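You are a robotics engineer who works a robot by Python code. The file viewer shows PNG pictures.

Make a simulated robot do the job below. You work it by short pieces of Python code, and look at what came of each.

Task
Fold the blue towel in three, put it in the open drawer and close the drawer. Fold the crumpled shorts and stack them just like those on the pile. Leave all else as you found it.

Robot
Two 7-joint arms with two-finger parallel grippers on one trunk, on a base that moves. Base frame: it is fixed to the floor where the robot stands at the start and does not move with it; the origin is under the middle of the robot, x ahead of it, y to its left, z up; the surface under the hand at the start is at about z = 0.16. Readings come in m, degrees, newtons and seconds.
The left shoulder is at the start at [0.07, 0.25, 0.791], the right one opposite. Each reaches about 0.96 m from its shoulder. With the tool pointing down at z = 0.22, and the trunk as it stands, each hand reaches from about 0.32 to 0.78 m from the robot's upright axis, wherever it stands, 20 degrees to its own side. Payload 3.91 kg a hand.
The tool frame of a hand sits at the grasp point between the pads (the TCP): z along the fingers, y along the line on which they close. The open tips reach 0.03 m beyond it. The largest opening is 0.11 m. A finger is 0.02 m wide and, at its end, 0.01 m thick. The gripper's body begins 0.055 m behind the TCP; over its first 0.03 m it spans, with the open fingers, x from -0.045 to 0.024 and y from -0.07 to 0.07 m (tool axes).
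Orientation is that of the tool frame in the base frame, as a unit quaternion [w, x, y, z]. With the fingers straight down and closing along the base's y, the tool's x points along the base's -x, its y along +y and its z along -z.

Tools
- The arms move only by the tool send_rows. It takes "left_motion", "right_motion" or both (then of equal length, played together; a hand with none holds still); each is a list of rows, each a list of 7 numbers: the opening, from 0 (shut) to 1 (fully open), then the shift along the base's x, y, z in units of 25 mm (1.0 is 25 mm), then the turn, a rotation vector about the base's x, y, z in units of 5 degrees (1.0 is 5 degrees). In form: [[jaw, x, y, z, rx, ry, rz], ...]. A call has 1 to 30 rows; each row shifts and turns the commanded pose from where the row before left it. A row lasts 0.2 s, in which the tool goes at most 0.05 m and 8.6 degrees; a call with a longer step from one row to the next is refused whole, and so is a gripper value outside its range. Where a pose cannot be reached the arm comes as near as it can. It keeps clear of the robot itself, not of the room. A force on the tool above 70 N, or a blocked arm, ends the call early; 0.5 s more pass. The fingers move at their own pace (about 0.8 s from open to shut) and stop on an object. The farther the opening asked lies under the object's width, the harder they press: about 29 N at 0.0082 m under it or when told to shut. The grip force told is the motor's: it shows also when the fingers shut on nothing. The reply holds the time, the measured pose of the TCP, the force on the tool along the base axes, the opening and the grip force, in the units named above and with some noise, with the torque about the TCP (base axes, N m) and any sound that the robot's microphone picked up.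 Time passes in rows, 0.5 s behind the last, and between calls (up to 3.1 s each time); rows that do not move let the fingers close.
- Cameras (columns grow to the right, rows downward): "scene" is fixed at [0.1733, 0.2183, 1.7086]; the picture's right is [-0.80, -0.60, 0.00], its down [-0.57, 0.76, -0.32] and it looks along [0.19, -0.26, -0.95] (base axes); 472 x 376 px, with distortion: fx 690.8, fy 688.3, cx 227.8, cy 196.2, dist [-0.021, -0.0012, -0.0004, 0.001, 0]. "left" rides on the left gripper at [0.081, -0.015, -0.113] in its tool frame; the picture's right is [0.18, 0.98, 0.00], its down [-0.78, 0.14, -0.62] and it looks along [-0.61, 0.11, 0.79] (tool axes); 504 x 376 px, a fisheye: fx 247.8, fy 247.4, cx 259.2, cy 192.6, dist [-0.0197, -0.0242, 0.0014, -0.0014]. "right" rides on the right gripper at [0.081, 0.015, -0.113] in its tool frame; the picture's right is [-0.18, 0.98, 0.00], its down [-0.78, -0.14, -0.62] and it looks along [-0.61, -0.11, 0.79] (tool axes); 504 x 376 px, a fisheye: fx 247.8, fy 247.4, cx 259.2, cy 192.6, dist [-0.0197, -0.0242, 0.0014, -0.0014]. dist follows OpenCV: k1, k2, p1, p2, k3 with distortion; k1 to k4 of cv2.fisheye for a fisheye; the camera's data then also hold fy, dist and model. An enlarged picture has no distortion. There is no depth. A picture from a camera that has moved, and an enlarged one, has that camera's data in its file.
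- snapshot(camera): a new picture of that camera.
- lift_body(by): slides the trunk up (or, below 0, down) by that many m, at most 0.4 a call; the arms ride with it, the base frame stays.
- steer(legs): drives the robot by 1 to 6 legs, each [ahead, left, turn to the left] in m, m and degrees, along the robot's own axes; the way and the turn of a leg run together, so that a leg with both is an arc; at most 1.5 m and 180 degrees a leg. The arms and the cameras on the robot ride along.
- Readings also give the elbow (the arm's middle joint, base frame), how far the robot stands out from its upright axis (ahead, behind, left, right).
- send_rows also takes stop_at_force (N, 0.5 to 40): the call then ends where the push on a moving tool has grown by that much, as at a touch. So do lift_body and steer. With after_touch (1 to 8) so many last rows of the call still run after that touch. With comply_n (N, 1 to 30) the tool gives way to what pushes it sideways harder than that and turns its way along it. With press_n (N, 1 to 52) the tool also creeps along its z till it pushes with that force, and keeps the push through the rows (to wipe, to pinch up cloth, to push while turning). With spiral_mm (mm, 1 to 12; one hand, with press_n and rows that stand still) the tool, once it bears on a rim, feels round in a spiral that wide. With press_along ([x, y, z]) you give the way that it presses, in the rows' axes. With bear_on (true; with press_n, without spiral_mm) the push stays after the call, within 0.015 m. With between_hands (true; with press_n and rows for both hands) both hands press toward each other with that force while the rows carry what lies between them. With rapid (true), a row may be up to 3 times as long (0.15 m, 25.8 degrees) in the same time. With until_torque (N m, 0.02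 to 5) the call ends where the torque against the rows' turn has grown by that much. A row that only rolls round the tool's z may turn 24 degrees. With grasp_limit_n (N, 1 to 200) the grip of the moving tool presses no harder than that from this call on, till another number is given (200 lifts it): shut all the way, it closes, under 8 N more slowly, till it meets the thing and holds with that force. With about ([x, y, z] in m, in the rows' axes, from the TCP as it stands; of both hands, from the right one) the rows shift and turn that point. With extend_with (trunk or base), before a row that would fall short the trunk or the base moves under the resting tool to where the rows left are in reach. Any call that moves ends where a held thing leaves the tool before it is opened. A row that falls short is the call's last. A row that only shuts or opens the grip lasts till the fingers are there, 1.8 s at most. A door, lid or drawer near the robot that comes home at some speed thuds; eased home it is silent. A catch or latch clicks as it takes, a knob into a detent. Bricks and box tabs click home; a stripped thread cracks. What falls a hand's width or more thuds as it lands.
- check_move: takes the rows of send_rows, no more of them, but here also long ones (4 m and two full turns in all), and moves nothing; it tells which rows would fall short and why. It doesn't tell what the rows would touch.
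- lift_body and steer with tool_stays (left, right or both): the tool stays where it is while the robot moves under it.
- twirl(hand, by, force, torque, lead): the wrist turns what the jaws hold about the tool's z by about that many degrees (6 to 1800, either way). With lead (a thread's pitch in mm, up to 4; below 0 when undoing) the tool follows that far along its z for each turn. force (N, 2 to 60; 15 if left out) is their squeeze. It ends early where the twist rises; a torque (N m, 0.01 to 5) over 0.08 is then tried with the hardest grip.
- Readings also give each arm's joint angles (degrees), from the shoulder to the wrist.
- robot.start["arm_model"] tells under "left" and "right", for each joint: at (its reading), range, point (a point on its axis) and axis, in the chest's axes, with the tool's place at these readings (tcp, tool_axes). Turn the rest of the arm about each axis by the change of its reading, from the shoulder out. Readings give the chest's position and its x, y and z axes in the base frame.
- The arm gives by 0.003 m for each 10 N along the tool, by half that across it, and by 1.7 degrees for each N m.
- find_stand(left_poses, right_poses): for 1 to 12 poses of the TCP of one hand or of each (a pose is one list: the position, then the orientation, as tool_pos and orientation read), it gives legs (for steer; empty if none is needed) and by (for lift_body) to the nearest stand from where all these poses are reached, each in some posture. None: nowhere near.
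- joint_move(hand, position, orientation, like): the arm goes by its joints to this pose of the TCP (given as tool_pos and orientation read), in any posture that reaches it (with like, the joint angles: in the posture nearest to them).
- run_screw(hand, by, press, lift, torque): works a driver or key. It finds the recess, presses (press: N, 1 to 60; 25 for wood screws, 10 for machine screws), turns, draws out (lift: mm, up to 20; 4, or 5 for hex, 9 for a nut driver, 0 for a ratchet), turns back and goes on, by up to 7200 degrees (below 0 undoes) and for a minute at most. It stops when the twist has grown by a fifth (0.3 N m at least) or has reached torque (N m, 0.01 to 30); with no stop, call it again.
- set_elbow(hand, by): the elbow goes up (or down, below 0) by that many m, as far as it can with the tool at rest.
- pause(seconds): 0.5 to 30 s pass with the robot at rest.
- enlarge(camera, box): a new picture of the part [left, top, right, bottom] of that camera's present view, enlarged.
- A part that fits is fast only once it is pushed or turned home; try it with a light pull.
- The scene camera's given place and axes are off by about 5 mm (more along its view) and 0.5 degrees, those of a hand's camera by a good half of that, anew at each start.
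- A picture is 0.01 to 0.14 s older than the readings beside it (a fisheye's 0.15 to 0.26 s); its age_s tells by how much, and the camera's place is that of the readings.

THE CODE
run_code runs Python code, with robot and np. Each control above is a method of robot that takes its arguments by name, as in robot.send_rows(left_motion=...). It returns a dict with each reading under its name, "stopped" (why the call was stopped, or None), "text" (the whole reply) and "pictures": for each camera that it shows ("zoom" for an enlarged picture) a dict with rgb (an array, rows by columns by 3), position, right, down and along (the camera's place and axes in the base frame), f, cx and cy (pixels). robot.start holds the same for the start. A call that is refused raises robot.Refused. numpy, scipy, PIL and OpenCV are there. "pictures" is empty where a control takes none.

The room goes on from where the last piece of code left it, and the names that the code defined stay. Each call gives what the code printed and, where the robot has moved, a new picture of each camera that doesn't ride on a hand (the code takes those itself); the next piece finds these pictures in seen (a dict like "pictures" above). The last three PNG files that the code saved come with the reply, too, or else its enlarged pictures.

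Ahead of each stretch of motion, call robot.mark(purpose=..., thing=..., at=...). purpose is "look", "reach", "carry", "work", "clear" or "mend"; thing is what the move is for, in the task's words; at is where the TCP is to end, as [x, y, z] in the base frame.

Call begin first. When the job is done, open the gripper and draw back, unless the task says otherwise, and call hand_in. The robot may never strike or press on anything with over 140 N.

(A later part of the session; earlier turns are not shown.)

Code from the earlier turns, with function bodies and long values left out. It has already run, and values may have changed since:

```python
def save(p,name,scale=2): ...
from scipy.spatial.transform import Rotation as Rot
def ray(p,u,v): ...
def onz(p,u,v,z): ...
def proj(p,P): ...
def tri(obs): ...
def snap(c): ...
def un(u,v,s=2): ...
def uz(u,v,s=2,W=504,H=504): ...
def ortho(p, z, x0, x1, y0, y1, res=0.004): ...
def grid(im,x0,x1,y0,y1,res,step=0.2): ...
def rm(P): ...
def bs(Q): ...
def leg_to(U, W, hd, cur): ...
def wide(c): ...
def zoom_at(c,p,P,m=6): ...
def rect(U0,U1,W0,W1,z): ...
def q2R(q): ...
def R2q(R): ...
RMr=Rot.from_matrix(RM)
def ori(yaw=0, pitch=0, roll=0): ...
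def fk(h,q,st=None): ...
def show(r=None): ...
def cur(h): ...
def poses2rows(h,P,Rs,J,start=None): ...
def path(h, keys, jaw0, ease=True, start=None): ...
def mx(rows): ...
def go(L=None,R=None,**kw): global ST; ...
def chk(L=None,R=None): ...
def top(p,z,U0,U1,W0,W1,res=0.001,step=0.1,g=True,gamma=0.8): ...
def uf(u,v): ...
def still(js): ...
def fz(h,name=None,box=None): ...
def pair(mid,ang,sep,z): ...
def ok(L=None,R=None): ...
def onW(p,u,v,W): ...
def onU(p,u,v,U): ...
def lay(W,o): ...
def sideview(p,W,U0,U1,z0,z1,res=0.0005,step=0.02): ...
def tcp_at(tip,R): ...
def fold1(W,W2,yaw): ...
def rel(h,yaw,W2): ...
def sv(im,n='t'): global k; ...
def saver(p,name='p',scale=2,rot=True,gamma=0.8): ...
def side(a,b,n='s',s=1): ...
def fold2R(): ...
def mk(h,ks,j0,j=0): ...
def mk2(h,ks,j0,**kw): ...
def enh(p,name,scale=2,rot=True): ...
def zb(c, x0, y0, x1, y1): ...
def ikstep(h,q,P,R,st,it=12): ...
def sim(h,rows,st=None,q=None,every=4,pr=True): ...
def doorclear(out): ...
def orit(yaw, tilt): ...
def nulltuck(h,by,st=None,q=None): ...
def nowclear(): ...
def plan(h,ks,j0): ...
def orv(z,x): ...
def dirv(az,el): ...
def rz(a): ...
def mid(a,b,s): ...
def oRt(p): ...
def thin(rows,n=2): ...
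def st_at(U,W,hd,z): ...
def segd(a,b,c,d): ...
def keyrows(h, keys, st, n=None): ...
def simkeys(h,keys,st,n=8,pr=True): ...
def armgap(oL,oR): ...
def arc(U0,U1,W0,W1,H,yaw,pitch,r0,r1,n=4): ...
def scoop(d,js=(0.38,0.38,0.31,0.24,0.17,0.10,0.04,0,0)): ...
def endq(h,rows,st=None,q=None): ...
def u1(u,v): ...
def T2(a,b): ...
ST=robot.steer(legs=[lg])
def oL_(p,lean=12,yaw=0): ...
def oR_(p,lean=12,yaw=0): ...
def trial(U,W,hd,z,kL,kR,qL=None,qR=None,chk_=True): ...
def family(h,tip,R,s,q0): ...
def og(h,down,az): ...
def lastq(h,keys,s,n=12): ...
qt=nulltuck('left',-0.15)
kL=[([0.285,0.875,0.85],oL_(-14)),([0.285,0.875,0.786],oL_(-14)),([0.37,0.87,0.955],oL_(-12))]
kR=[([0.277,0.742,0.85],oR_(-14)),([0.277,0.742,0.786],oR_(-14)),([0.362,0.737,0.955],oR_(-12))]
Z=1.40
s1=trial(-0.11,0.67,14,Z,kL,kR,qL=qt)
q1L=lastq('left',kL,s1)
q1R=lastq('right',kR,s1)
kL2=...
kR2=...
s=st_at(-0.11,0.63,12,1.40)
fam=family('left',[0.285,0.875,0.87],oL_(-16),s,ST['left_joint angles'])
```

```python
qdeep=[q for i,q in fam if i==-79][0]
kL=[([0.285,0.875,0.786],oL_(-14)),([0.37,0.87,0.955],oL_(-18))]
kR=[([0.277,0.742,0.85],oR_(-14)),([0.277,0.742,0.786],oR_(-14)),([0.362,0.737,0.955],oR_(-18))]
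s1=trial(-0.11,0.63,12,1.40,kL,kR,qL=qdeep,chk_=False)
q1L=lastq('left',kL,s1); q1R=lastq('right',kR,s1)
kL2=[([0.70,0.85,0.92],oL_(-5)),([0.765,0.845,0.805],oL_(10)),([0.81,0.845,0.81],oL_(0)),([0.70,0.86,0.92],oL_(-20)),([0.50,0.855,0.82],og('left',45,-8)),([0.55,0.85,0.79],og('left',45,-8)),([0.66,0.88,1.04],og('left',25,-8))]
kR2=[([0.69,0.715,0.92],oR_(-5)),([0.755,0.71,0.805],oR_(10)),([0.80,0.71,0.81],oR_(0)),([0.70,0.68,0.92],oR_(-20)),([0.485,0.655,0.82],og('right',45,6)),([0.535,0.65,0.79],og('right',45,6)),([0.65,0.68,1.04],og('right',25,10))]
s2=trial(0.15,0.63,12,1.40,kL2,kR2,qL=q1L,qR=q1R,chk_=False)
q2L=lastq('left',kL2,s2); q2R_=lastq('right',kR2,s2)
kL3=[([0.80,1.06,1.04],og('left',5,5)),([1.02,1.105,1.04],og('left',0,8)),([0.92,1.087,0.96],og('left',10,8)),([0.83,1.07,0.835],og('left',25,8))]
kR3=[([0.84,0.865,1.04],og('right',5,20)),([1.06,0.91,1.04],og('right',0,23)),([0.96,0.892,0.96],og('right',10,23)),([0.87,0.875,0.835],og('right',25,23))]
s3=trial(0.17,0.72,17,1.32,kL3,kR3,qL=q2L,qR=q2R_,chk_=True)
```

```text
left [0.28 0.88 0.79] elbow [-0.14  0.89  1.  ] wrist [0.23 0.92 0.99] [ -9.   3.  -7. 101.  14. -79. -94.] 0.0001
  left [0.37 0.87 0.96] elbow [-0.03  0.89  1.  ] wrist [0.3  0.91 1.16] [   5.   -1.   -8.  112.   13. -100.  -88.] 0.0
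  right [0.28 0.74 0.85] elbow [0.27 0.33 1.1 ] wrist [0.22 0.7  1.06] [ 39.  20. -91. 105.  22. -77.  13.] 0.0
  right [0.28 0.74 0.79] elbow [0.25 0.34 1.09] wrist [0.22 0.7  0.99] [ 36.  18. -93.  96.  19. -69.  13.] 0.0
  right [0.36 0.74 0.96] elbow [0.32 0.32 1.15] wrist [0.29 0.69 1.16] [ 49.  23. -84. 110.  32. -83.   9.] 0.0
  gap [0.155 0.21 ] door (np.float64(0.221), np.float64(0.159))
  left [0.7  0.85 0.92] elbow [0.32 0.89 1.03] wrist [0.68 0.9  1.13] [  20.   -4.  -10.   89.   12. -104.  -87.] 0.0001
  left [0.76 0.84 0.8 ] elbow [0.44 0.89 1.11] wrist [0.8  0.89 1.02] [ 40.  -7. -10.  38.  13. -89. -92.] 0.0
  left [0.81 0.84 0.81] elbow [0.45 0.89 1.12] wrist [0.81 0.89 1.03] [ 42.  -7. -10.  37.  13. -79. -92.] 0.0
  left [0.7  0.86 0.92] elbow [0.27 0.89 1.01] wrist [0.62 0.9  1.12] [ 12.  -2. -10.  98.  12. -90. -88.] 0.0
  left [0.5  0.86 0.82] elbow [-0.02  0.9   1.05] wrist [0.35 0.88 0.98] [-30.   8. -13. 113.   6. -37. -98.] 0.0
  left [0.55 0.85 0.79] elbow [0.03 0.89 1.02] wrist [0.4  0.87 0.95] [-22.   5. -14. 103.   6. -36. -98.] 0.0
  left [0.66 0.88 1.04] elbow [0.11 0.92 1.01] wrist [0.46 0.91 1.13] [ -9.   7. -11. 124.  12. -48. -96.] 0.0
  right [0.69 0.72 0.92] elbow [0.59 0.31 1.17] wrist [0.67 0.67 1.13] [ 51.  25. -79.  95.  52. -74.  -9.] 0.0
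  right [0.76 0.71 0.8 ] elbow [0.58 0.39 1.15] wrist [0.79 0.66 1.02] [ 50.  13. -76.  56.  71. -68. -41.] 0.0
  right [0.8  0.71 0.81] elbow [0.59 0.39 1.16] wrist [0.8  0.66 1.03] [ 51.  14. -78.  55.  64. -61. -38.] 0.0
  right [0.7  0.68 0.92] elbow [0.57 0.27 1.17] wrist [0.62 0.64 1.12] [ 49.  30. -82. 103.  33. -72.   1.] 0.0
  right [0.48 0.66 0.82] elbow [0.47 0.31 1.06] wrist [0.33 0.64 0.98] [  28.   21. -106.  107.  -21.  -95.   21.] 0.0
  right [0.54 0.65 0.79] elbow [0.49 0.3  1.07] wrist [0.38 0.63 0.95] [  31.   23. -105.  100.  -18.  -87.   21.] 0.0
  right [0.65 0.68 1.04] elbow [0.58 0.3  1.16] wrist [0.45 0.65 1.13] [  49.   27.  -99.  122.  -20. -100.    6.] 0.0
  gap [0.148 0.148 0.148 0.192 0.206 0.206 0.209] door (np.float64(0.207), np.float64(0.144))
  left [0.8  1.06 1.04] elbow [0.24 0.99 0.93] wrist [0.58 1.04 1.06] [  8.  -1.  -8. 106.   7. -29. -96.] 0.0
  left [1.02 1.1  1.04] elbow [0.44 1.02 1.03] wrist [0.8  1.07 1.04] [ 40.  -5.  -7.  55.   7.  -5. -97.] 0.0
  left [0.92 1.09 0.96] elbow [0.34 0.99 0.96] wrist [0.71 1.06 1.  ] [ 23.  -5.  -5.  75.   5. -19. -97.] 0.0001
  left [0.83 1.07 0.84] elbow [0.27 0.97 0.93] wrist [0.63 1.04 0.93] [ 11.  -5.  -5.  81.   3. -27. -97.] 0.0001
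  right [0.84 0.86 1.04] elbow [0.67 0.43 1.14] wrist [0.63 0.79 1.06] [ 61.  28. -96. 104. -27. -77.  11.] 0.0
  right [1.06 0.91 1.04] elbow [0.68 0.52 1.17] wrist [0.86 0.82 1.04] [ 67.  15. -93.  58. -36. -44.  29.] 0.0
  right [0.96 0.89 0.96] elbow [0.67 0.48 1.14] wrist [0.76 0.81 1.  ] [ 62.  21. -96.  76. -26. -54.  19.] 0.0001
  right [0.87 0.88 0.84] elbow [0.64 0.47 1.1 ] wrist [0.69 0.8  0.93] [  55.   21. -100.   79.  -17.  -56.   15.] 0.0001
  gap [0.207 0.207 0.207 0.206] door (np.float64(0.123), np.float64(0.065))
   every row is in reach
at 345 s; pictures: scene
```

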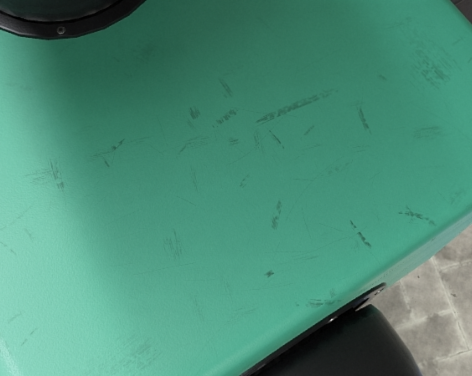

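```python
robot.mark(purpose='reach',thing='shorts',at=[float(x) for x in bs([0.28,0.81,0.815])])
lg=leg_to(-0.11,0.63,12-24,ST['robot x, y, heading']); print(lg)
ST=robot.steer(legs=[lg]); show(); print(nowclear())
pl=snap('left'); pr=snap('right')
saver(pl,'l'); saver(pr,'r')
sv(np.hstack([top(wide('left'),0.79,0.15,0.85,0.5,1.15,0.0012,0.05),top(wide('right'),0.79,0.15,0.85,0.5,1.15,0.0012,0.05)]),'top')
```

```text
[0.16312498168803274, 0.6149756295769186, -84.4]
t 349.2 stopped None base [-0.1078  0.6289] 9.2 chest z 1.3996
  left pos [0.4019 0.6409 0.9597] z [ 0.07  0.01 -1.  ] x [-0.07  1.    0.  ] F [-0.2  0.2 -0.1] open 0.0451 grip 0.0 elbow [0.27 0.99 1.22] q [63.9, 9.1, -96.0, 88.9, 59.8, -79.3, -10.4]
  right pos [0.3695 0.2494 0.9596] z [ 0.03 -0.   -1.  ] x [-0.3   0.95 -0.01] F [ 0.6 -0.5  0. ] open 0.0337 grip 0.0 elbow [0.09 0.03 1.27] q [6.4, 72.3, -34.8, 113.2, 60.0, -71.7, 115.8]
  > cut short: leg 1
(np.float64(0.147), np.float64(0.188))
at 349 s; pictures: scene, l_137.png, r_138.png, top_139.png
```

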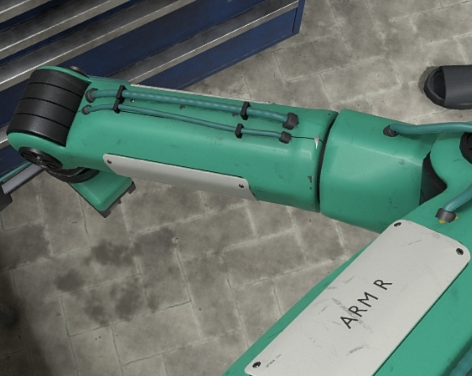

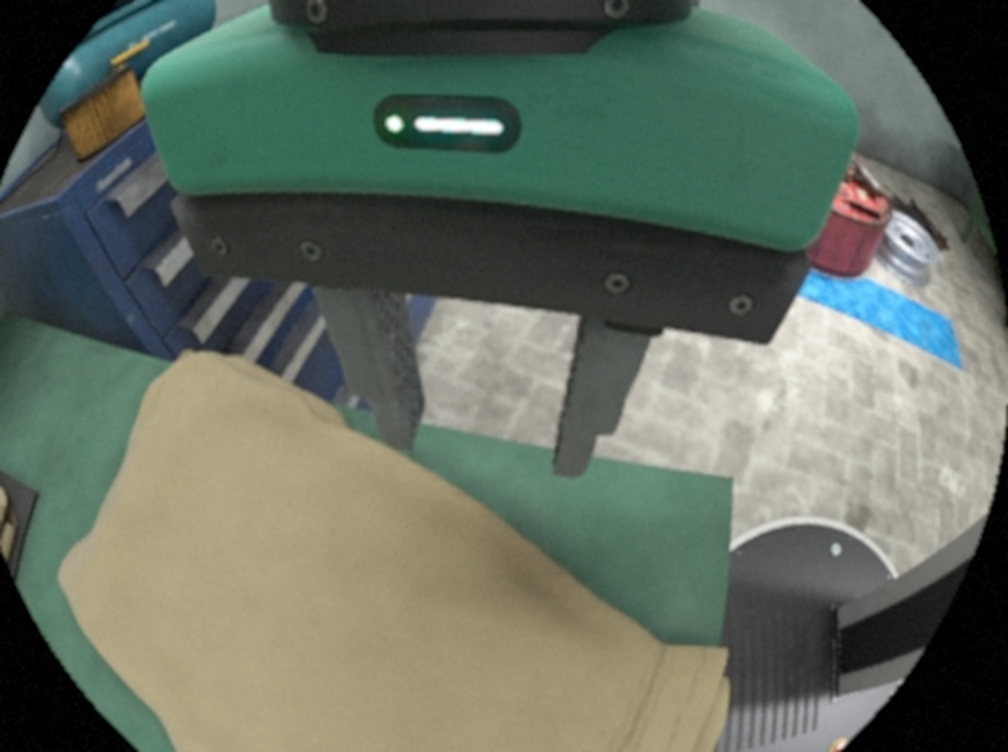

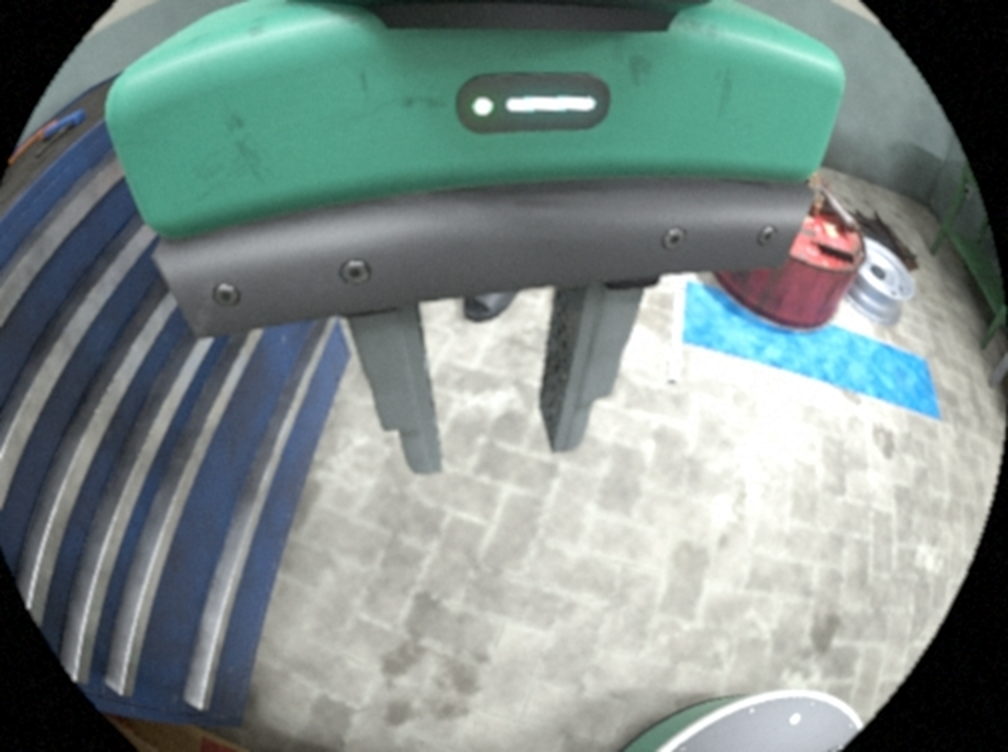

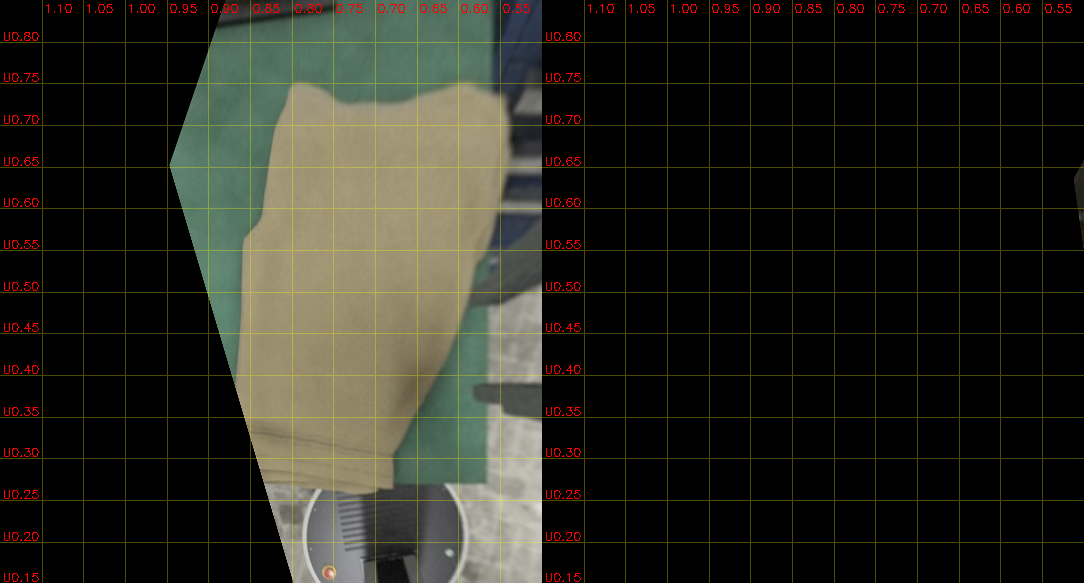

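```python
print(ST['text'])
zl=zb('left',560,560,820,752); saver(zl,'zl')
```

```text
t: 349.2
left_tool_pos: [0.6278, 0.422, 0.9597]
left_orientation: [0.029, 0.817, 0.575, 0.021]
left_ft_force: [-0.1, 0.3, -0.1]
left_wrist_torque: [-0.04, -0.02, -0.01]
left_opening: 0.0451
left_gripper_force: 0.0
left_joint angles: [63.9, 9.1, -96.0, 88.9, 59.8, -79.3, -10.4]
left_elbow: [0.648, 0.792, 1.2229]
right_tool_pos: [0.439, 0.0775, 0.9596]
right_orientation: [0.014, 0.745, 0.667, 0.004]
right_ft_force: [0.3, -0.7, 0.0]
right_wrist_torque: [0.08, 0.02, 0.0]
right_opening: 0.0337
right_gripper_force: 0.0
right_joint angles: [6.4, 72.3, -34.8, 113.2, 60.0, -71.7, 115.8]
right_elbow: [0.094, -0.0131, 1.2701]
trunk travel left (down, up): [-0.835, 0.105]
robot x, y, heading: [0.1573, 0.6184, -14.8]
stands out: [0.56, 0.29, 0.36, 0.71]
chest position: [0.163, 0.6144, 1.3996]
chest axes: [[0.9655, -0.2602, -0.003], [0.2603, 0.9655, 0.0024], [0.0022, -0.0031, 1.0]]
cut short: leg 1
at 349 s; pictures: zl_140.png
```

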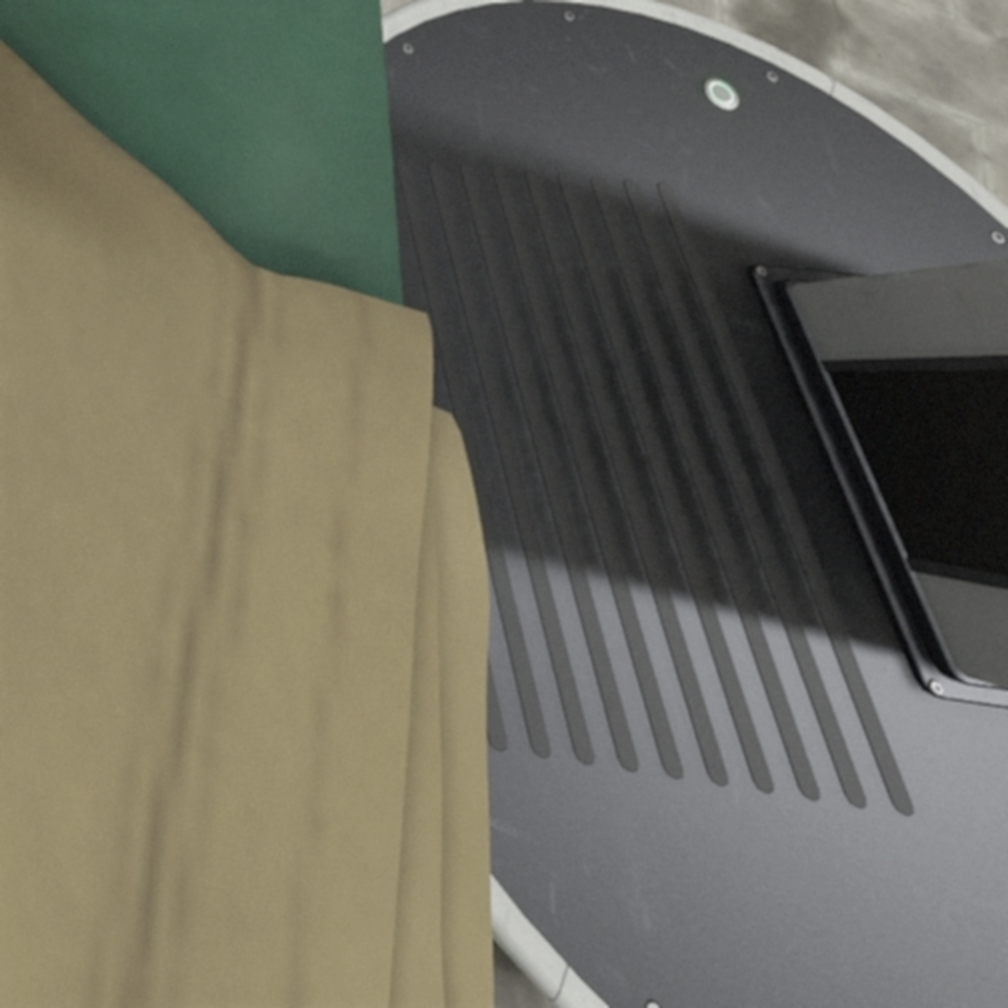

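```python
tipL=[0.262,0.848,0.865]; RL=oL_(-30,12,-3)
fam=family('left',tipL,RL,ST,ST['left_joint angles'])
qd=min(fam,key=lambda x:abs(x[1][1]-3)+(x[0]>0)*100)[1]; print(qd.round(0))
q0=np.array(ST['left_joint angles'])
for s in np.linspace(0,1,9):
    p,a,t,Rt=fk('left',q0+(qd-q0)*s,ST); print(round(s,2),rm(p[3]).round(2),rm(t+0.03*Rt[:,2]).round(3),doorclear([rm(p)]))
```

```text
-143 elbow [-0.17  0.71  1.06] [ -23.  -24.   11.  121.    8.  -72. -123.] [0.244, 0.186]
-135 elbow [-0.17  0.71  1.06] [ -23.  -24.   11.  121.    8.  -72. -123.] [0.244, 0.186]
-127 elbow [-0.17  0.71  1.06] [ -23.  -24.   11.  121.    8.  -72. -123.] [0.244, 0.186]
-119 elbow [-0.17  0.71  1.06] [ -23.  -24.   11.  121.    8.  -72. -123.] [0.244, 0.186]
-111 elbow [-0.17  0.71  1.06] [ -23.  -24.   11.  121.    8.  -72. -123.] [0.244, 0.186]
-103 elbow [-0.19  0.75  1.04] [ -24.  -17.    6.  121.    9.  -71. -115.] [0.244, 0.186]
-95 elbow [-0.21  0.81  1.03] [ -25.   -8.   -1.  121.   10.  -69. -104.] [0.244, 0.186]
-87 elbow [-0.22  0.88  1.03] [-24.   2.  -7. 121.  11. -67. -93.] [0.244, 0.186]
-79 elbow [-0.21  0.94  1.03] [-22.  11. -13. 121.  12. -65. -83.] [0.191, 0.182]
-71 elbow [-0.2   1.    1.04] [-20.  20. -20. 121.  12. -63. -72.] [0.13, 0.171]
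-63 elbow [-0.18  1.05  1.05] [-16.  28. -28. 121.  12. -61. -61.] [0.076, 0.153]
-55 elbow [-0.15  1.1   1.07] [-10.  36. -36. 121.  11. -59. -51.] [0.03, 0.132]
-47 elbow [-0.12  1.14  1.09] [ -4.  42. -45. 121.  10. -58. -41.] [-0.007, 0.111]
-39 elbow [-0.09  1.16  1.11] [  4.  46. -55. 121.   9. -56. -32.] [-0.034, 0.091]
-31 elbow [-0.05  1.18  1.13] [ 12.  49. -65. 121.   8. -55. -24.] [-0.054, 0.075]
-23 elbow [-0.02  1.2   1.15] [ 21.  51. -76. 121.   6. -55. -16.] [-0.068, 0.062]
-15 elbow [0.01 1.21 1.17] [ 30.  52. -87. 121.   5. -54.  -9.] [-0.07, 0.054]
-7 elbow [0.04 1.21 1.19] [ 39.  52. -97. 121.   3. -54.  -1.] [-0.07, 0.052]
0 elbow [0.07 1.21 1.22] [  48.   51. -108.  121.    2.  -53.    6.] [-0.07, 0.055]
7 elbow [0.11 1.2  1.24] [  56.   48. -118.  121.    0.  -53.   14.] [-0.07, 0.063]
15 elbow [0.14 1.19 1.26] [  64.   45. -128.  121.   -2.  -53.   23.] [-0.063, 0.078]
23 elbow [0.18 1.17 1.28] [  71.   40. -138.  121.   -4.  -54.   32.] [-0.045, 0.097]
31 elbow [0.22 1.15 1.31] [  77.   34. -146.  121.   -6.  -54.   43.] [-0.017, 0.119]
[-24.   2.  -7. 121.  11. -67. -93.]
0.0 [0.27 0.98 1.22] [0.403 0.641 0.931] (np.float64(0.147), np.float64(0.188))
0.12 [0.24 0.97 1.16] [0.368 0.574 0.94 ] (np.float64(0.157), np.float64(0.146))
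0.25 [0.19 0.96 1.11] [0.35  0.532 0.961] (np.float64(0.17), np.float64(0.12))
0.38 [0.13 0.95 1.06] [0.349 0.52  0.979] (np.float64(0.184), np.float64(0.119))
0.5 [0.07 0.93 1.03] [0.358 0.539 0.986] (np.float64(0.198), np.float64(0.143))
0.62 [0.   0.92 1.01] [0.365 0.586 0.975] (np.float64(0.212), np.float64(0.185))
0.75 [-0.07  0.9   1.  ] [0.358 0.658 0.946] (np.float64(0.227), np.float64(0.23))
0.88 [-0.15  0.89  1.01] [0.326 0.748 0.905] (np.float64(0.241), np.float64(0.227))
1.0 [-0.22  0.88  1.03] [0.262 0.848 0.865] (np.float64(0.244), np.float64(0.186))
at 349 s; pictures: none, as the robot has not moved
```

```python
tipR=[0.255,0.712,0.865]; RR=oR_(-30,12,-3)
for by in (-0.17,-0.2,-0.25):
    qt=nulltuck('left',by); print(by,qt.round(0),rm(fk('left',qt,ST)[0][3]))
    L=plan('left',[(20,tipL,RL,0.4)],0.4); o=sim('left',L,q=qt,every=10); print(doorclear(o))
R=plan('right',[(12,[0.30,0.55,0.91],mid(cur('right')[1],RR,0.6),0.4),(21,tipR,RR,0.4)],0.3); print(mx(R)); o=sim('right',R,every=3)
```

```text
-0.17 [  28.   -3.  -49.   89.   17. -105.  -42.] [0.1256 0.8836 1.0526]
  left 10 elbow [0.   1.01 1.03] wrist [0.27 0.76 1.11] [ 12.  18. -48. 112.  14. -89. -44.] 0.0
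  left 20 elbow [-0.13  1.13  1.09] wrist [0.15 0.89 1.05] [ -6.  40. -42. 121.  10. -58. -44.] 0.0002
(np.float64(0.004), np.float64(0.106))
-0.2 [  19.  -11.  -37.   89.    1. -107.  -56.] [0.083  0.8194 1.0375]
  left 10 elbow [-0.05  0.93  1.  ] wrist [0.27 0.76 1.11] [  2.   7. -34. 112.   4. -92. -60.] 0.0
  left 20 elbow [-0.19  1.03  1.05] wrist [0.15 0.89 1.05] [-17.  26. -25. 121.  12. -62. -65.] 0.0001
(np.float64(0.095), np.float64(0.161))
-0.25 [  19.  -11.  -37.   89.    1. -107.  -56.] [0.083  0.8194 1.0375]
  left 10 elbow [-0.05  0.93  1.  ] wrist [0.27 0.76 1.11] [  2.   7. -34. 112.   4. -92. -60.] 0.0
  left 20 elbow [-0.19  1.03  1.05] wrist [0.15 0.89 1.05] [-17.  26. -25. 121.  12. -62. -65.] 0.0001
(np.float64(0.095), np.float64(0.161))
(0.0352, 7.84)
  right 3 elbow [0.1  0.03 1.25] wrist [0.34 0.3  1.15] [  9.  69. -40. 119.  48. -76. 103.] 0.0
  right 6 elbow [0.12 0.07 1.19] wrist [0.3  0.39 1.14] [ 14.  59. -50. 125.  33. -85.  92.] 0.0
  right 9 elbow [0.15 0.14 1.13] wrist [0.25 0.49 1.13] [ 20.  46. -63. 127.  18. -94.  79.] 0.0
  right 12 elbow [0.18 0.2  1.1 ] wrist [0.21 0.57 1.11] [ 25.  36. -75. 125.   9. -97.  65.] 0.0
  right 15 elbow [0.21 0.25 1.08] wrist [0.18 0.62 1.09] [ 29.  28. -85. 120.   4. -96.  53.] 0.0
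  right 18 elbow [0.23 0.3  1.08] wrist [0.15 0.66 1.07] [ 33.  21. -94. 114.   2. -92.  41.] 0.0
  right 21 elbow [0.25 0.32 1.1 ] wrist [0.15 0.67 1.05] [  38.   19. -101.  112.    2.  -86.   28.] 0.0
at 349 s; pictures: none, as the robot has not moved
```

```python
ST=robot.set_elbow(hand='left',by=-0.19); show()
L=plan('left',[(21,tipL,RL,0.4)],0.4); o=sim('left',L,every=7); dc=doorclear(o); print(dc)
R=plan('right',[(12,[0.30,0.55,0.91],mid(cur('right')[1],RR,0.6),0.4),(21,tipR,RR,0.4)],0.3)
if ok(L,R) and min(dc)>0.05:
    go(L,R); print(nowclear())
    pl=snap('left'); pr=snap('right'); side(pl,pr,'s',1)
    zl=zb('left',300,280,700,680); zr=zb('right',300,280,700,680); saver(zl,'zl'); saver(zr,'zr')
```

```text
t 350.9 stopped None base [-0.1077  0.629 ] 9.2 chest z 1.3995
  left pos [0.4012 0.6419 0.9591] z [ 0.07  0.   -1.  ] x [-0.08  1.   -0.  ] F [-0.5 -0.1  0.3] open 0.0451 grip 0.1 elbow [0.11 0.87 1.05] q [25.2, -4.6, -45.8, 88.8, 13.0, -106.3, -45.9]
  right pos [0.3693 0.2498 0.9598] z [ 0.03 -0.   -1.  ] x [-0.3   0.95 -0.01] F [ 0.4 -0.2  0. ] open 0.0337 grip 0.1 elbow [0.09 0.03 1.27] q [6.5, 72.1, -34.8, 113.2, 60.0, -72.0, 115.8]
  left 7 elbow [0.05 0.94 1.02] wrist [0.32 0.71 1.13] [ 16.   6. -46. 103.  11. -98. -47.] 0.0
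  left 14 elbow [-0.07  1.05  1.03] wrist [0.22 0.82 1.09] [  1.  25. -41. 118.  12. -80. -49.] 0.0
  left 21 elbow [-0.15  1.1   1.07] wrist [0.15 0.89 1.05] [-10.  36. -37. 121.  11. -59. -50.] 0.0001
(np.float64(0.025), np.float64(0.13))
L 21 (0.0193, 1.37)
R 21 (0.0351, 7.84)
every row is in reach
at 351 s; pictures: scene
```

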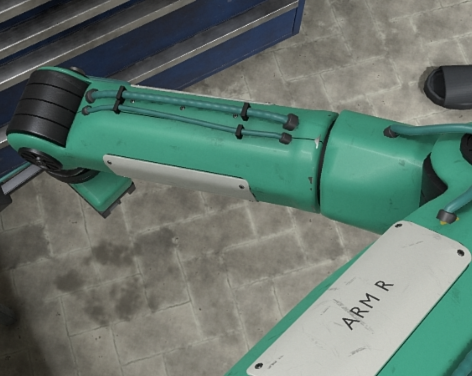

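```python
q0=np.array(ST['left_joint angles']); pts=[]
for s in np.linspace(0,1,6):
    p,a,t,Rt=fk('left',q0+(qd-q0)*s,ST); pts.append(rm(t+0.03*Rt[:,2])); print(round(s,2),rm(p[3]).round(2),pts[-1].round(3),doorclear([rm(p)]))
if min(p[2] for p in pts)>0.85:
    ST=robot.joint_move(hand='left',position=[float(x) for x in bs(tcp_at(tipL,RL))],orientation=[float(x) for x in R2q(RL)],like=[float(x) for x in qd]); show(); print(nowclear())
    R=plan('right',[(12,[0.30,0.55,0.91],mid(cur('right')[1],RR,0.6),0.4),(21,tipR,RR,0.4)],0.3)
    if ok(None,R):
        go(None,R)
        pl=snap('left'); pr=snap('right'); side(pl,pr,'s',1)
        zl=zb('left',300,280,700,680); zr=zb('right',300,280,700,680); saver(zl,'zl'); saver(zr,'zr')
```

```text
0.0 [0.11 0.87 1.05] [0.402 0.642 0.931] (np.float64(0.244), np.float64(0.196))
0.2 [0.05 0.87 1.02] [0.381 0.65  0.908] (np.float64(0.244), np.float64(0.208))
0.4 [-0.02  0.87  1.  ] [0.361 0.677 0.889] (np.float64(0.244), np.float64(0.233))
0.6 [-0.08  0.87  1.  ] [0.336 0.721 0.874] (np.float64(0.244), np.float64(0.244))
0.8 [-0.15  0.87  1.01] [0.303 0.78  0.865] (np.float64(0.244), np.float64(0.225))
1.0 [-0.22  0.88  1.03] [0.261 0.848 0.865] (np.float64(0.244), np.float64(0.186))
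t 354.3 stopped None base [-0.1078  0.6289] 9.2 chest z 1.3995
  left pos [0.2471 0.8531 0.8898] z [ 0.5  -0.18 -0.85] x [ 0.04  0.98 -0.18] F [-0.5  0.1  0.1] open 0.0451 grip 0.0 elbow [-0.22  0.87  1.03] q [-24.0, 0.5, -6.1, 120.9, 11.0, -67.5, -94.8]
  right pos [0.3695 0.2503 0.9601] z [ 0.03 -0.   -1.  ] x [-0.3   0.95 -0.01] F [ 0.5 -0.4  0.2] open 0.0337 grip 0.1 elbow [0.09 0.03 1.27] q [6.6, 72.0, -34.8, 112.9, 60.1, -72.0, 115.6]
(np.float64(0.243), np.float64(0.186))
R 21 (0.035, 7.84)
every row is in reach
t 359.3 stopped None base [-0.1078  0.6289] 9.2 chest z 1.3994
  left pos [0.2471 0.8541 0.8896] z [ 0.5  -0.18 -0.85] x [ 0.04  0.98 -0.18] F [-0.3 -0.   0.3] open 0.0451 grip 0.0 elbow [-0.22  0.87  1.03] q [-24.1, 0.5, -6.1, 121.0, 10.9, -67.5, -94.8]
  right pos [0.2406 0.707  0.8907] z [ 0.5   0.18 -0.85] x [-0.05 -0.97 -0.23] F [ 1.4 -2.  -0.5] open 0.0425 grip 0.0 elbow [0.25 0.32 1.09] q [38.0, 19.0, -100.8, 111.5, 1.8, -86.2, 27.2]
  > right joints allow a turn about the tool's z of: [210.0, -250.0]
at 359 s; pictures: scene, s_141.png, zl_142.png, zr_143.png
```

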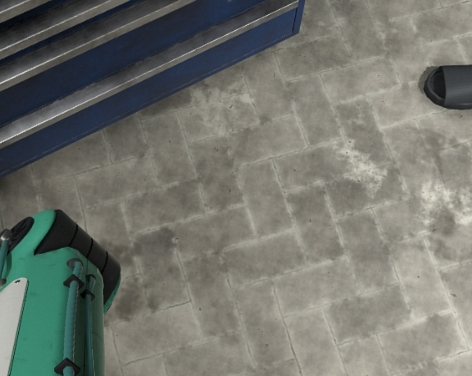

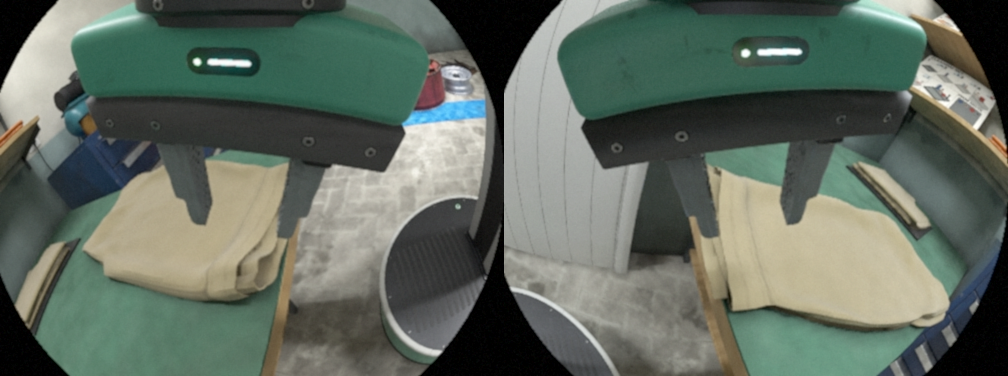

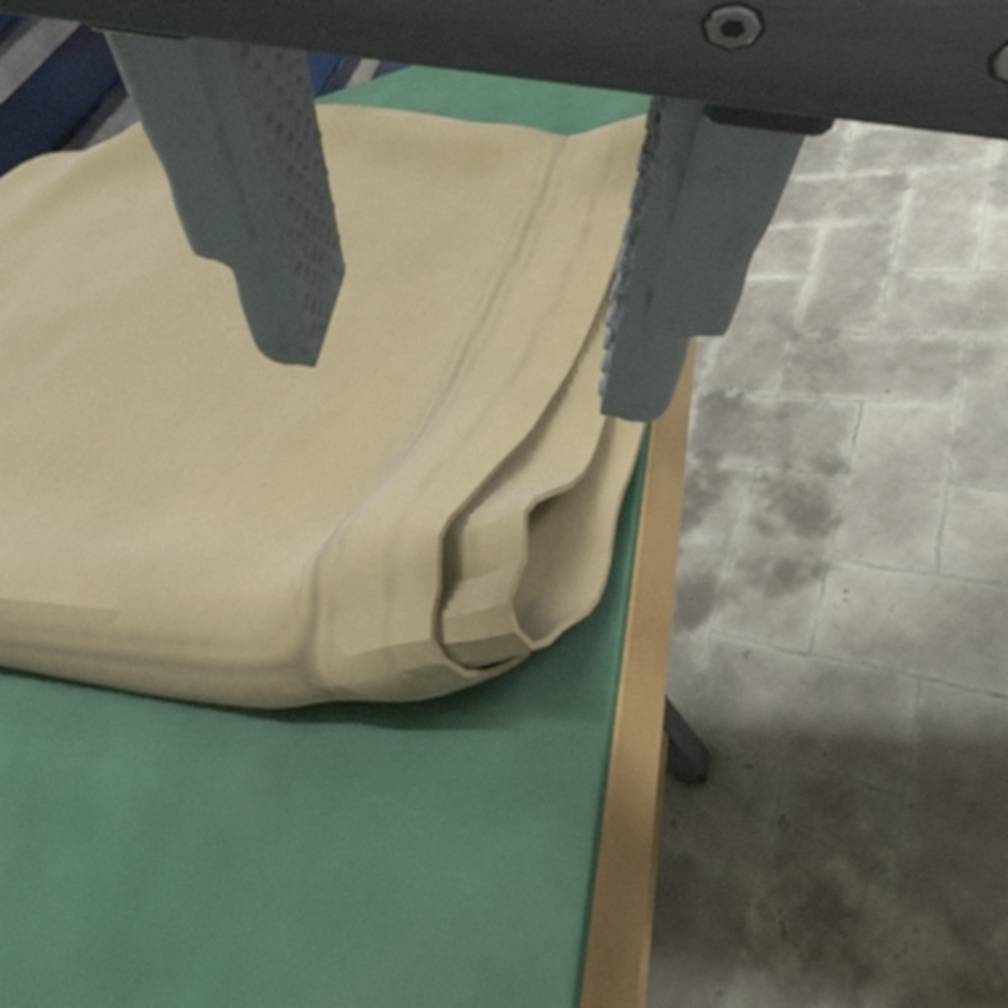

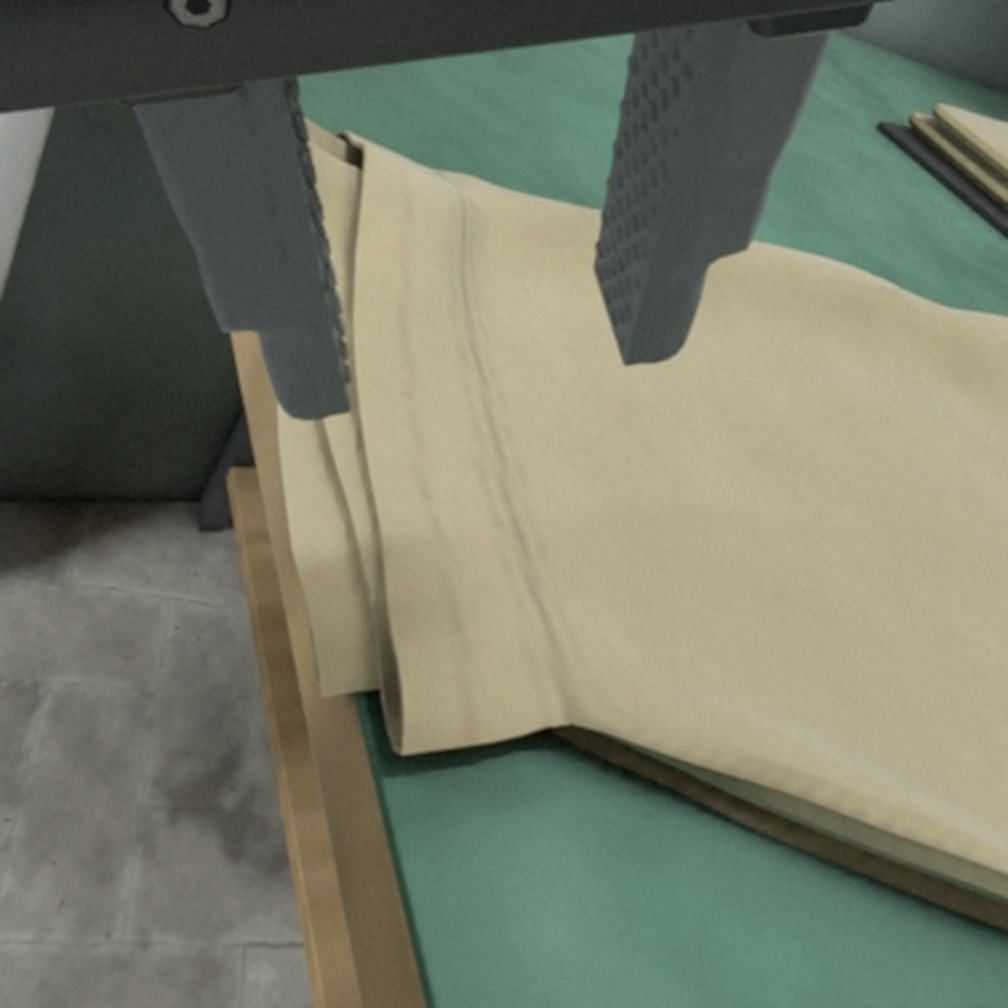

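```python
def L_(u,v,z): return rm(onz(zl,*uz(u,v),z)).round(4)
def R_(u,v,z): return rm(onz(zr,*uz(u,v),z)).round(4)
print('bench edge L',[L_(*p,0.783) for p in ((583,1000),(610,720),(645,450))])
print('bench edge R',[R_(*p,0.783) for p in ((428,1000),(385,800),(358,700))])
for z in (0.787,0.80,0.81):
    print(z,'inner fold',L_(530,645,z),'inner low edge',L_(600,600,z),L_(628,485,z),'outer fold',L_(440,640,z),'outer low',L_(490,672,z))
    print(z,'A bottom',R_(323,697,z),R_(292,545,z),'A top',R_(402,754,z),R_(362,300,z))
x,e=tri([(zl,*uz(568,135)),(zr,*uz(572,724))]); print('band corner',rm(x),e)
x,e=tri([(zl,*uz(441,540)),(zr,*uz(362,150))]); print('outer top',rm(x),e)
sv(np.hstack([top(zl,0.787,0.22,0.38,0.76,0.92,0.00032,0.02),top(zr,0.787,0.22,0.38,0.64,0.80,0.00032,0.02)]),'top')
```

```text
bench edge L [array([0.2667, 0.9179, 0.783 ]), array([0.268 , 0.8748, 0.783 ]), array([0.2674, 0.8126, 0.783 ])]
bench edge R [array([0.2621, 0.6427, 0.783 ]), array([0.2632, 0.673 , 0.783 ]), array([0.2628, 0.6917, 0.783 ])]
0.787 inner fold [0.2861 0.8621 0.787 ] inner low edge [0.2716 0.8526 0.787 ] [0.2687 0.8249 0.787 ] outer fold [0.3087 0.8608 0.787 ] outer low [0.2943 0.8678 0.787 ]
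0.787 A bottom [0.2536 0.6913 0.787 ] [0.2542 0.7243 0.787 ] A top [0.2668 0.6788 0.787 ] [0.293  0.8051 0.787 ]
0.8 inner fold [0.2784 0.8688 0.8   ] inner low edge [0.265 0.86  0.8  ] [0.2623 0.8344 0.8   ] outer fold [0.2993 0.8676 0.8   ] outer low [0.286  0.8741 0.8   ]
0.8 A bottom [0.2472 0.6851 0.8   ] [0.2477 0.7157 0.8   ] A top [0.2594 0.6736 0.8   ] [0.2836 0.7905 0.8   ]
0.81 inner fold [0.2725 0.874  0.81  ] inner low edge [0.2599 0.8657 0.81  ] [0.2574 0.8417 0.81  ] outer fold [0.2921 0.8729 0.81  ] outer low [0.2796 0.8789 0.81  ]
0.81 A bottom [0.2422 0.6804 0.81  ] [0.2427 0.7091 0.81  ] A top [0.2537 0.6696 0.81  ] [0.2764 0.7792 0.81  ]
band corner [0.3073 0.6785 0.7891] [0.0011, 0.0011]
outer top [0.2973 0.8515 0.8098] [0.001, 0.001]
at 359 s; pictures: top_144.png
```

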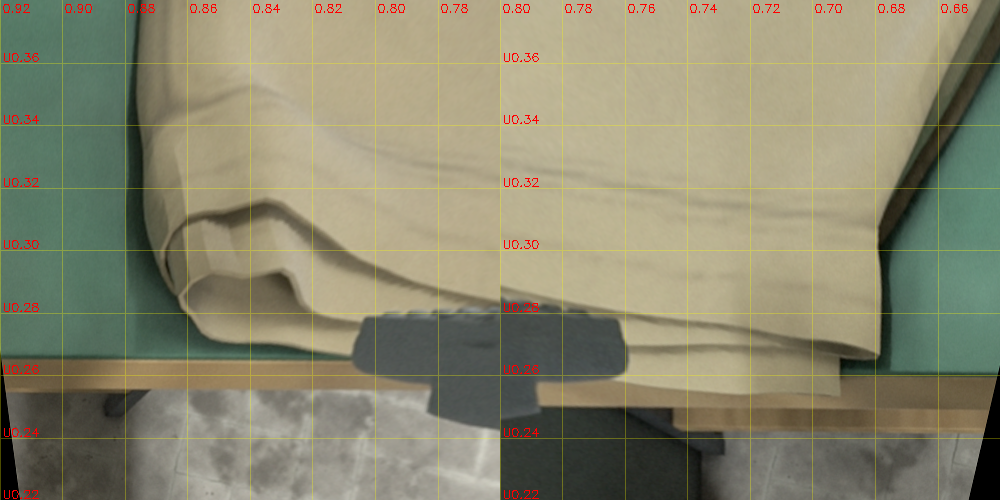

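```python
def cdir(h,R):
    y=(RMr.inv()*R).apply([0,1.,0]); return y if y[0]>0 else -y
def tipc(h,I,R,j): return list(np.array(I)-cdir(h,R)*j*0.055)
IL=[0.320,0.850,0.797]; IR=[0.298,0.714,0.795]
RL0=oL_(-5.5,12,-6); RR0=oR_(-8,12,-4)
L=plan('left',[(4,tipc('left',[0.32,0.85,0.835],RL0,0.53),RL0,0.53),(8,tipc('left',IL,RL0,0.53),RL0,0.53)],0.4)
R=plan('right',[(4,tipc('right',[0.298,0.714,0.835],RR0,0.465),RR0,0.465),(8,tipc('right',IR,RR0,0.465),RR0,0.465)],0.4)
print(doorclear(sim('left',L,every=8)))
if ok(L,R):
    go(L,R)
    zl=zb('left',300,280,700,680); zr=zb('right',300,280,700,680); saver(zl,'zl'); saver(zr,'zr')
```

```text
left 8 elbow [-0.1   0.89  1.  ] wrist [0.27 0.9  1.01] [ -7.   2.  -8. 101.  13. -89. -96.] 0.0
(np.float64(0.236), np.float64(0.176))
L 8 (0.0171, 6.15)
R 8 (0.0137, 5.52)
every row is in reach
t 361.9 stopped None base [-0.1077  0.629 ] 9.2 chest z 1.3995
  left pos [0.2885 0.858  0.8234] z [ 0.1  -0.21 -0.97] x [ 0.11  0.97 -0.2 ] F [-0.2  0.5  0. ] open 0.0581 grip 0.1 elbow [-0.1   0.89  1.  ] q [-6.6, 2.0, -8.4, 101.3, 12.9, -88.6, -95.4]
  right pos [0.2681 0.709  0.821 ] z [ 0.13  0.21 -0.97] x [-0.07 -0.97 -0.22] F [ 0.7 -0.7  0.4] open 0.0514 grip 0.0 elbow [0.26 0.31 1.1 ] q [39.5, 20.5, -95.3, 98.0, 28.8, -65.8, 12.9]
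  > left joints allow a turn about the tool's z of: [180.0, -40.0]
  > right joints allow a turn about the tool's z of: [220.0, -230.0]
at 362 s; pictures: scene, zl_145.png, zr_146.png
```

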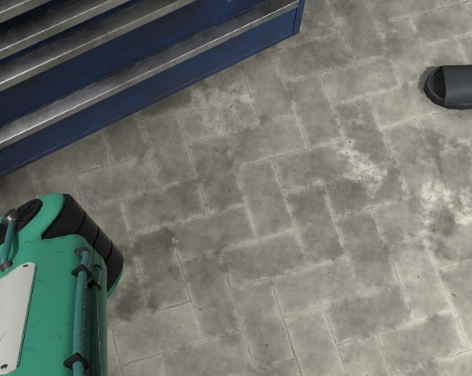

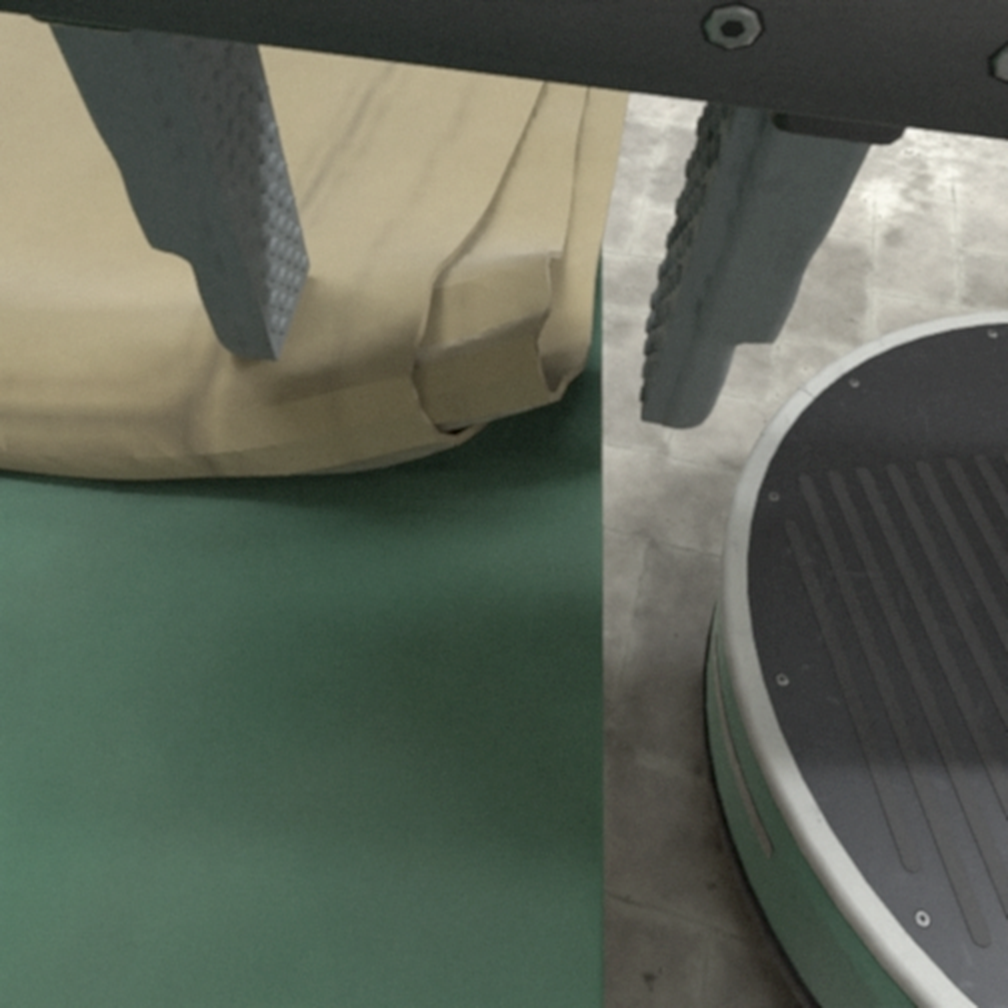

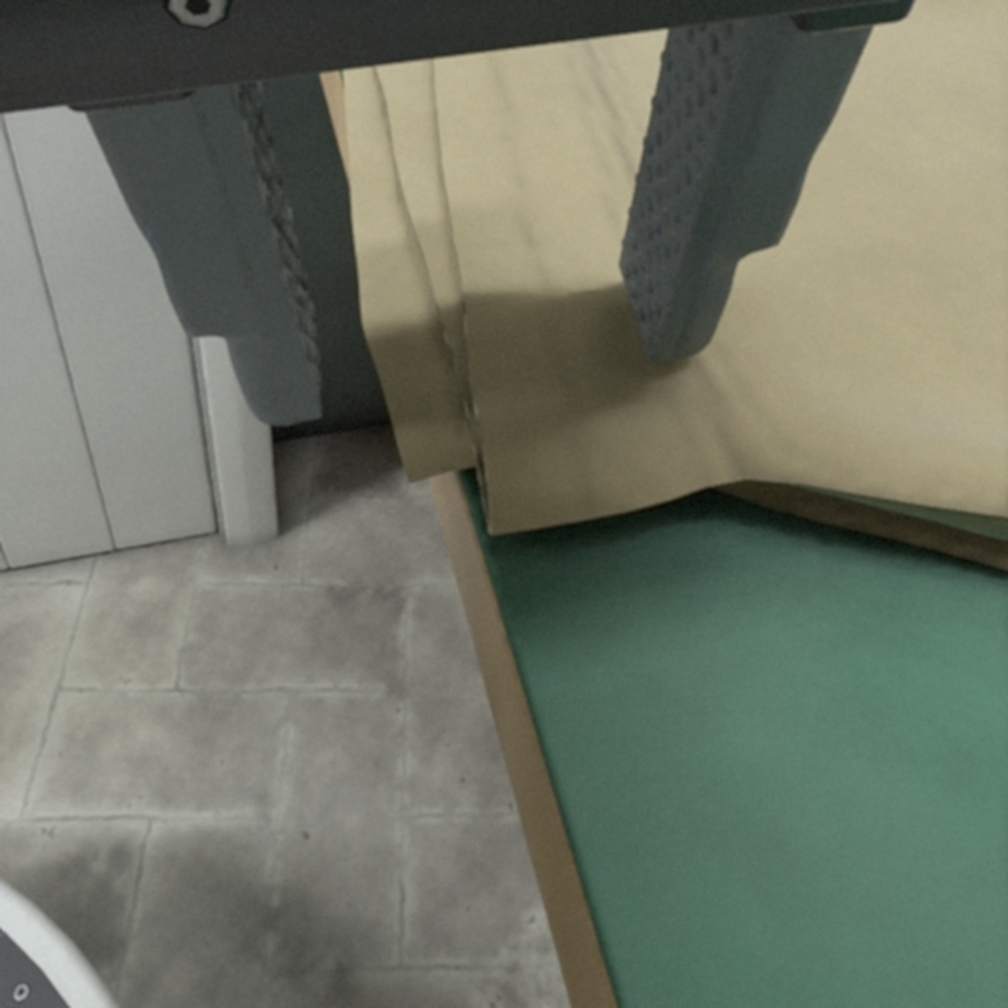

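```python
go(still([0.53]*3),still([0.465]*3),press_n=5)
def fingers(h):
    P,R=cur(h); M=(RMr.inv()*R).as_matrix(); c=cdir(h,R); t=P+0.03*M[:,2]; d=ST[h+'_opening']
    return t+c*d/2, t-c*d/2
for h in ('left','right'): print(h,'inner, outer',fingers(h))
zl=zb('left',300,280,700,680); zr=zb('right',300,280,700,680); side(zl,zr,'z',1)
```

```text
t 363.0 stopped None base [-0.1078  0.6289] 9.2 chest z 1.3995
  left pos [0.2886 0.8565 0.8191] z [ 0.1  -0.21 -0.97] x [ 0.11  0.97 -0.2 ] F [-0.4  0.6  0.1] open 0.0581 grip 0.1 elbow [-0.1   0.89  1.  ] q [-6.6, 1.9, -8.6, 100.7, 12.8, -88.0, -95.4]
  right pos [0.2689 0.7101 0.817 ] z [ 0.13  0.21 -0.97] x [-0.07 -0.97 -0.22] F [ 0.6 -0.5  0.9] open 0.0514 grip 0.2 elbow [0.26 0.31 1.1 ] q [39.3, 20.2, -95.4, 97.2, 28.7, -65.3, 12.7]
  > left joints allow a turn about the tool's z of: [180.0, -40.0]
  > right joints allow a turn about the tool's z of: [220.0, -230.0]
left inner, outer (array([0.3203, 0.8479, 0.7934]), array([0.2628, 0.8527, 0.7864]))
right inner, outer (array([0.2984, 0.714 , 0.791 ]), array([0.2476, 0.7188, 0.7849]))
at 363 s; pictures: scene, z_147.png
```

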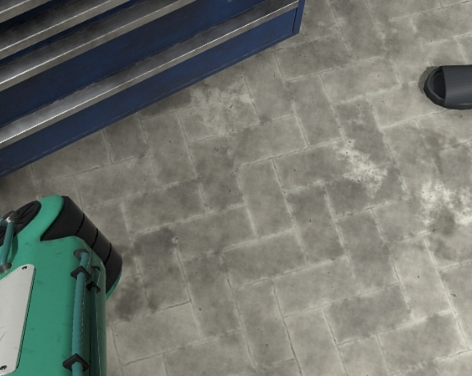

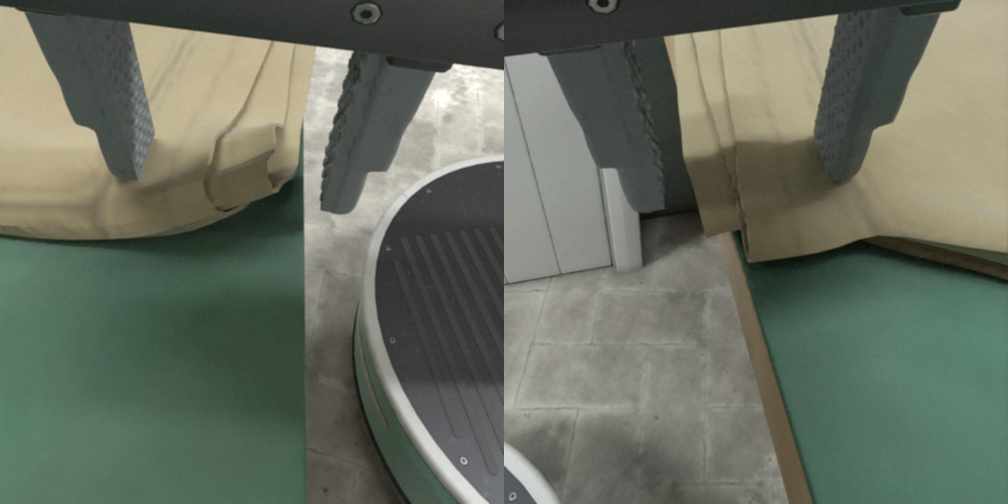

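```python
c=bs(cdir('left',cur('left')[1]))*(0.53-0.43)*0.055/0.025
L=[[0.43,float(c[0]),float(c[1]),float(c[2]),0,0,0]]+still([0.43]*5)
go(L,still([0.465]*6),press_n=5)
for h in ('left','right'): print(h,'inner, outer',fingers(h))
zl=zb('left',300,280,700,680); zr=zb('right',300,280,700,680); side(zl,zr,'z',1)
```

```text
t 364.4 stopped None base [-0.1078  0.6289] 9.2 chest z 1.3998
  left pos [0.2946 0.8551 0.8151] z [ 0.1  -0.21 -0.97] x [ 0.1   0.97 -0.2 ] F [-2.   1.   3.1] open 0.0474 grip 0.6 elbow [-0.1   0.89  1.  ] q [-5.7, 1.8, -8.8, 99.2, 12.8, -87.5, -95.3]
  right pos [0.2688 0.7108 0.8136] z [ 0.14  0.21 -0.97] x [-0.07 -0.97 -0.22] F [ 0.6 -1.6  3.4] open 0.0514 grip 0.2 elbow [0.26 0.31 1.1 ] q [39.1, 19.9, -95.4, 96.6, 28.4, -65.0, 12.7]
  > left joints allow a turn about the tool's z of: [180.0, -40.0]
  > right joints allow a turn about the tool's z of: [220.0, -230.0]
left inner, outer (array([0.3209, 0.847 , 0.7886]), array([0.274 , 0.8509, 0.7832]))
right inner, outer (array([0.2984, 0.7147, 0.7877]), array([0.2476, 0.7195, 0.7815]))
at 364 s; pictures: scene, z_148.png
```

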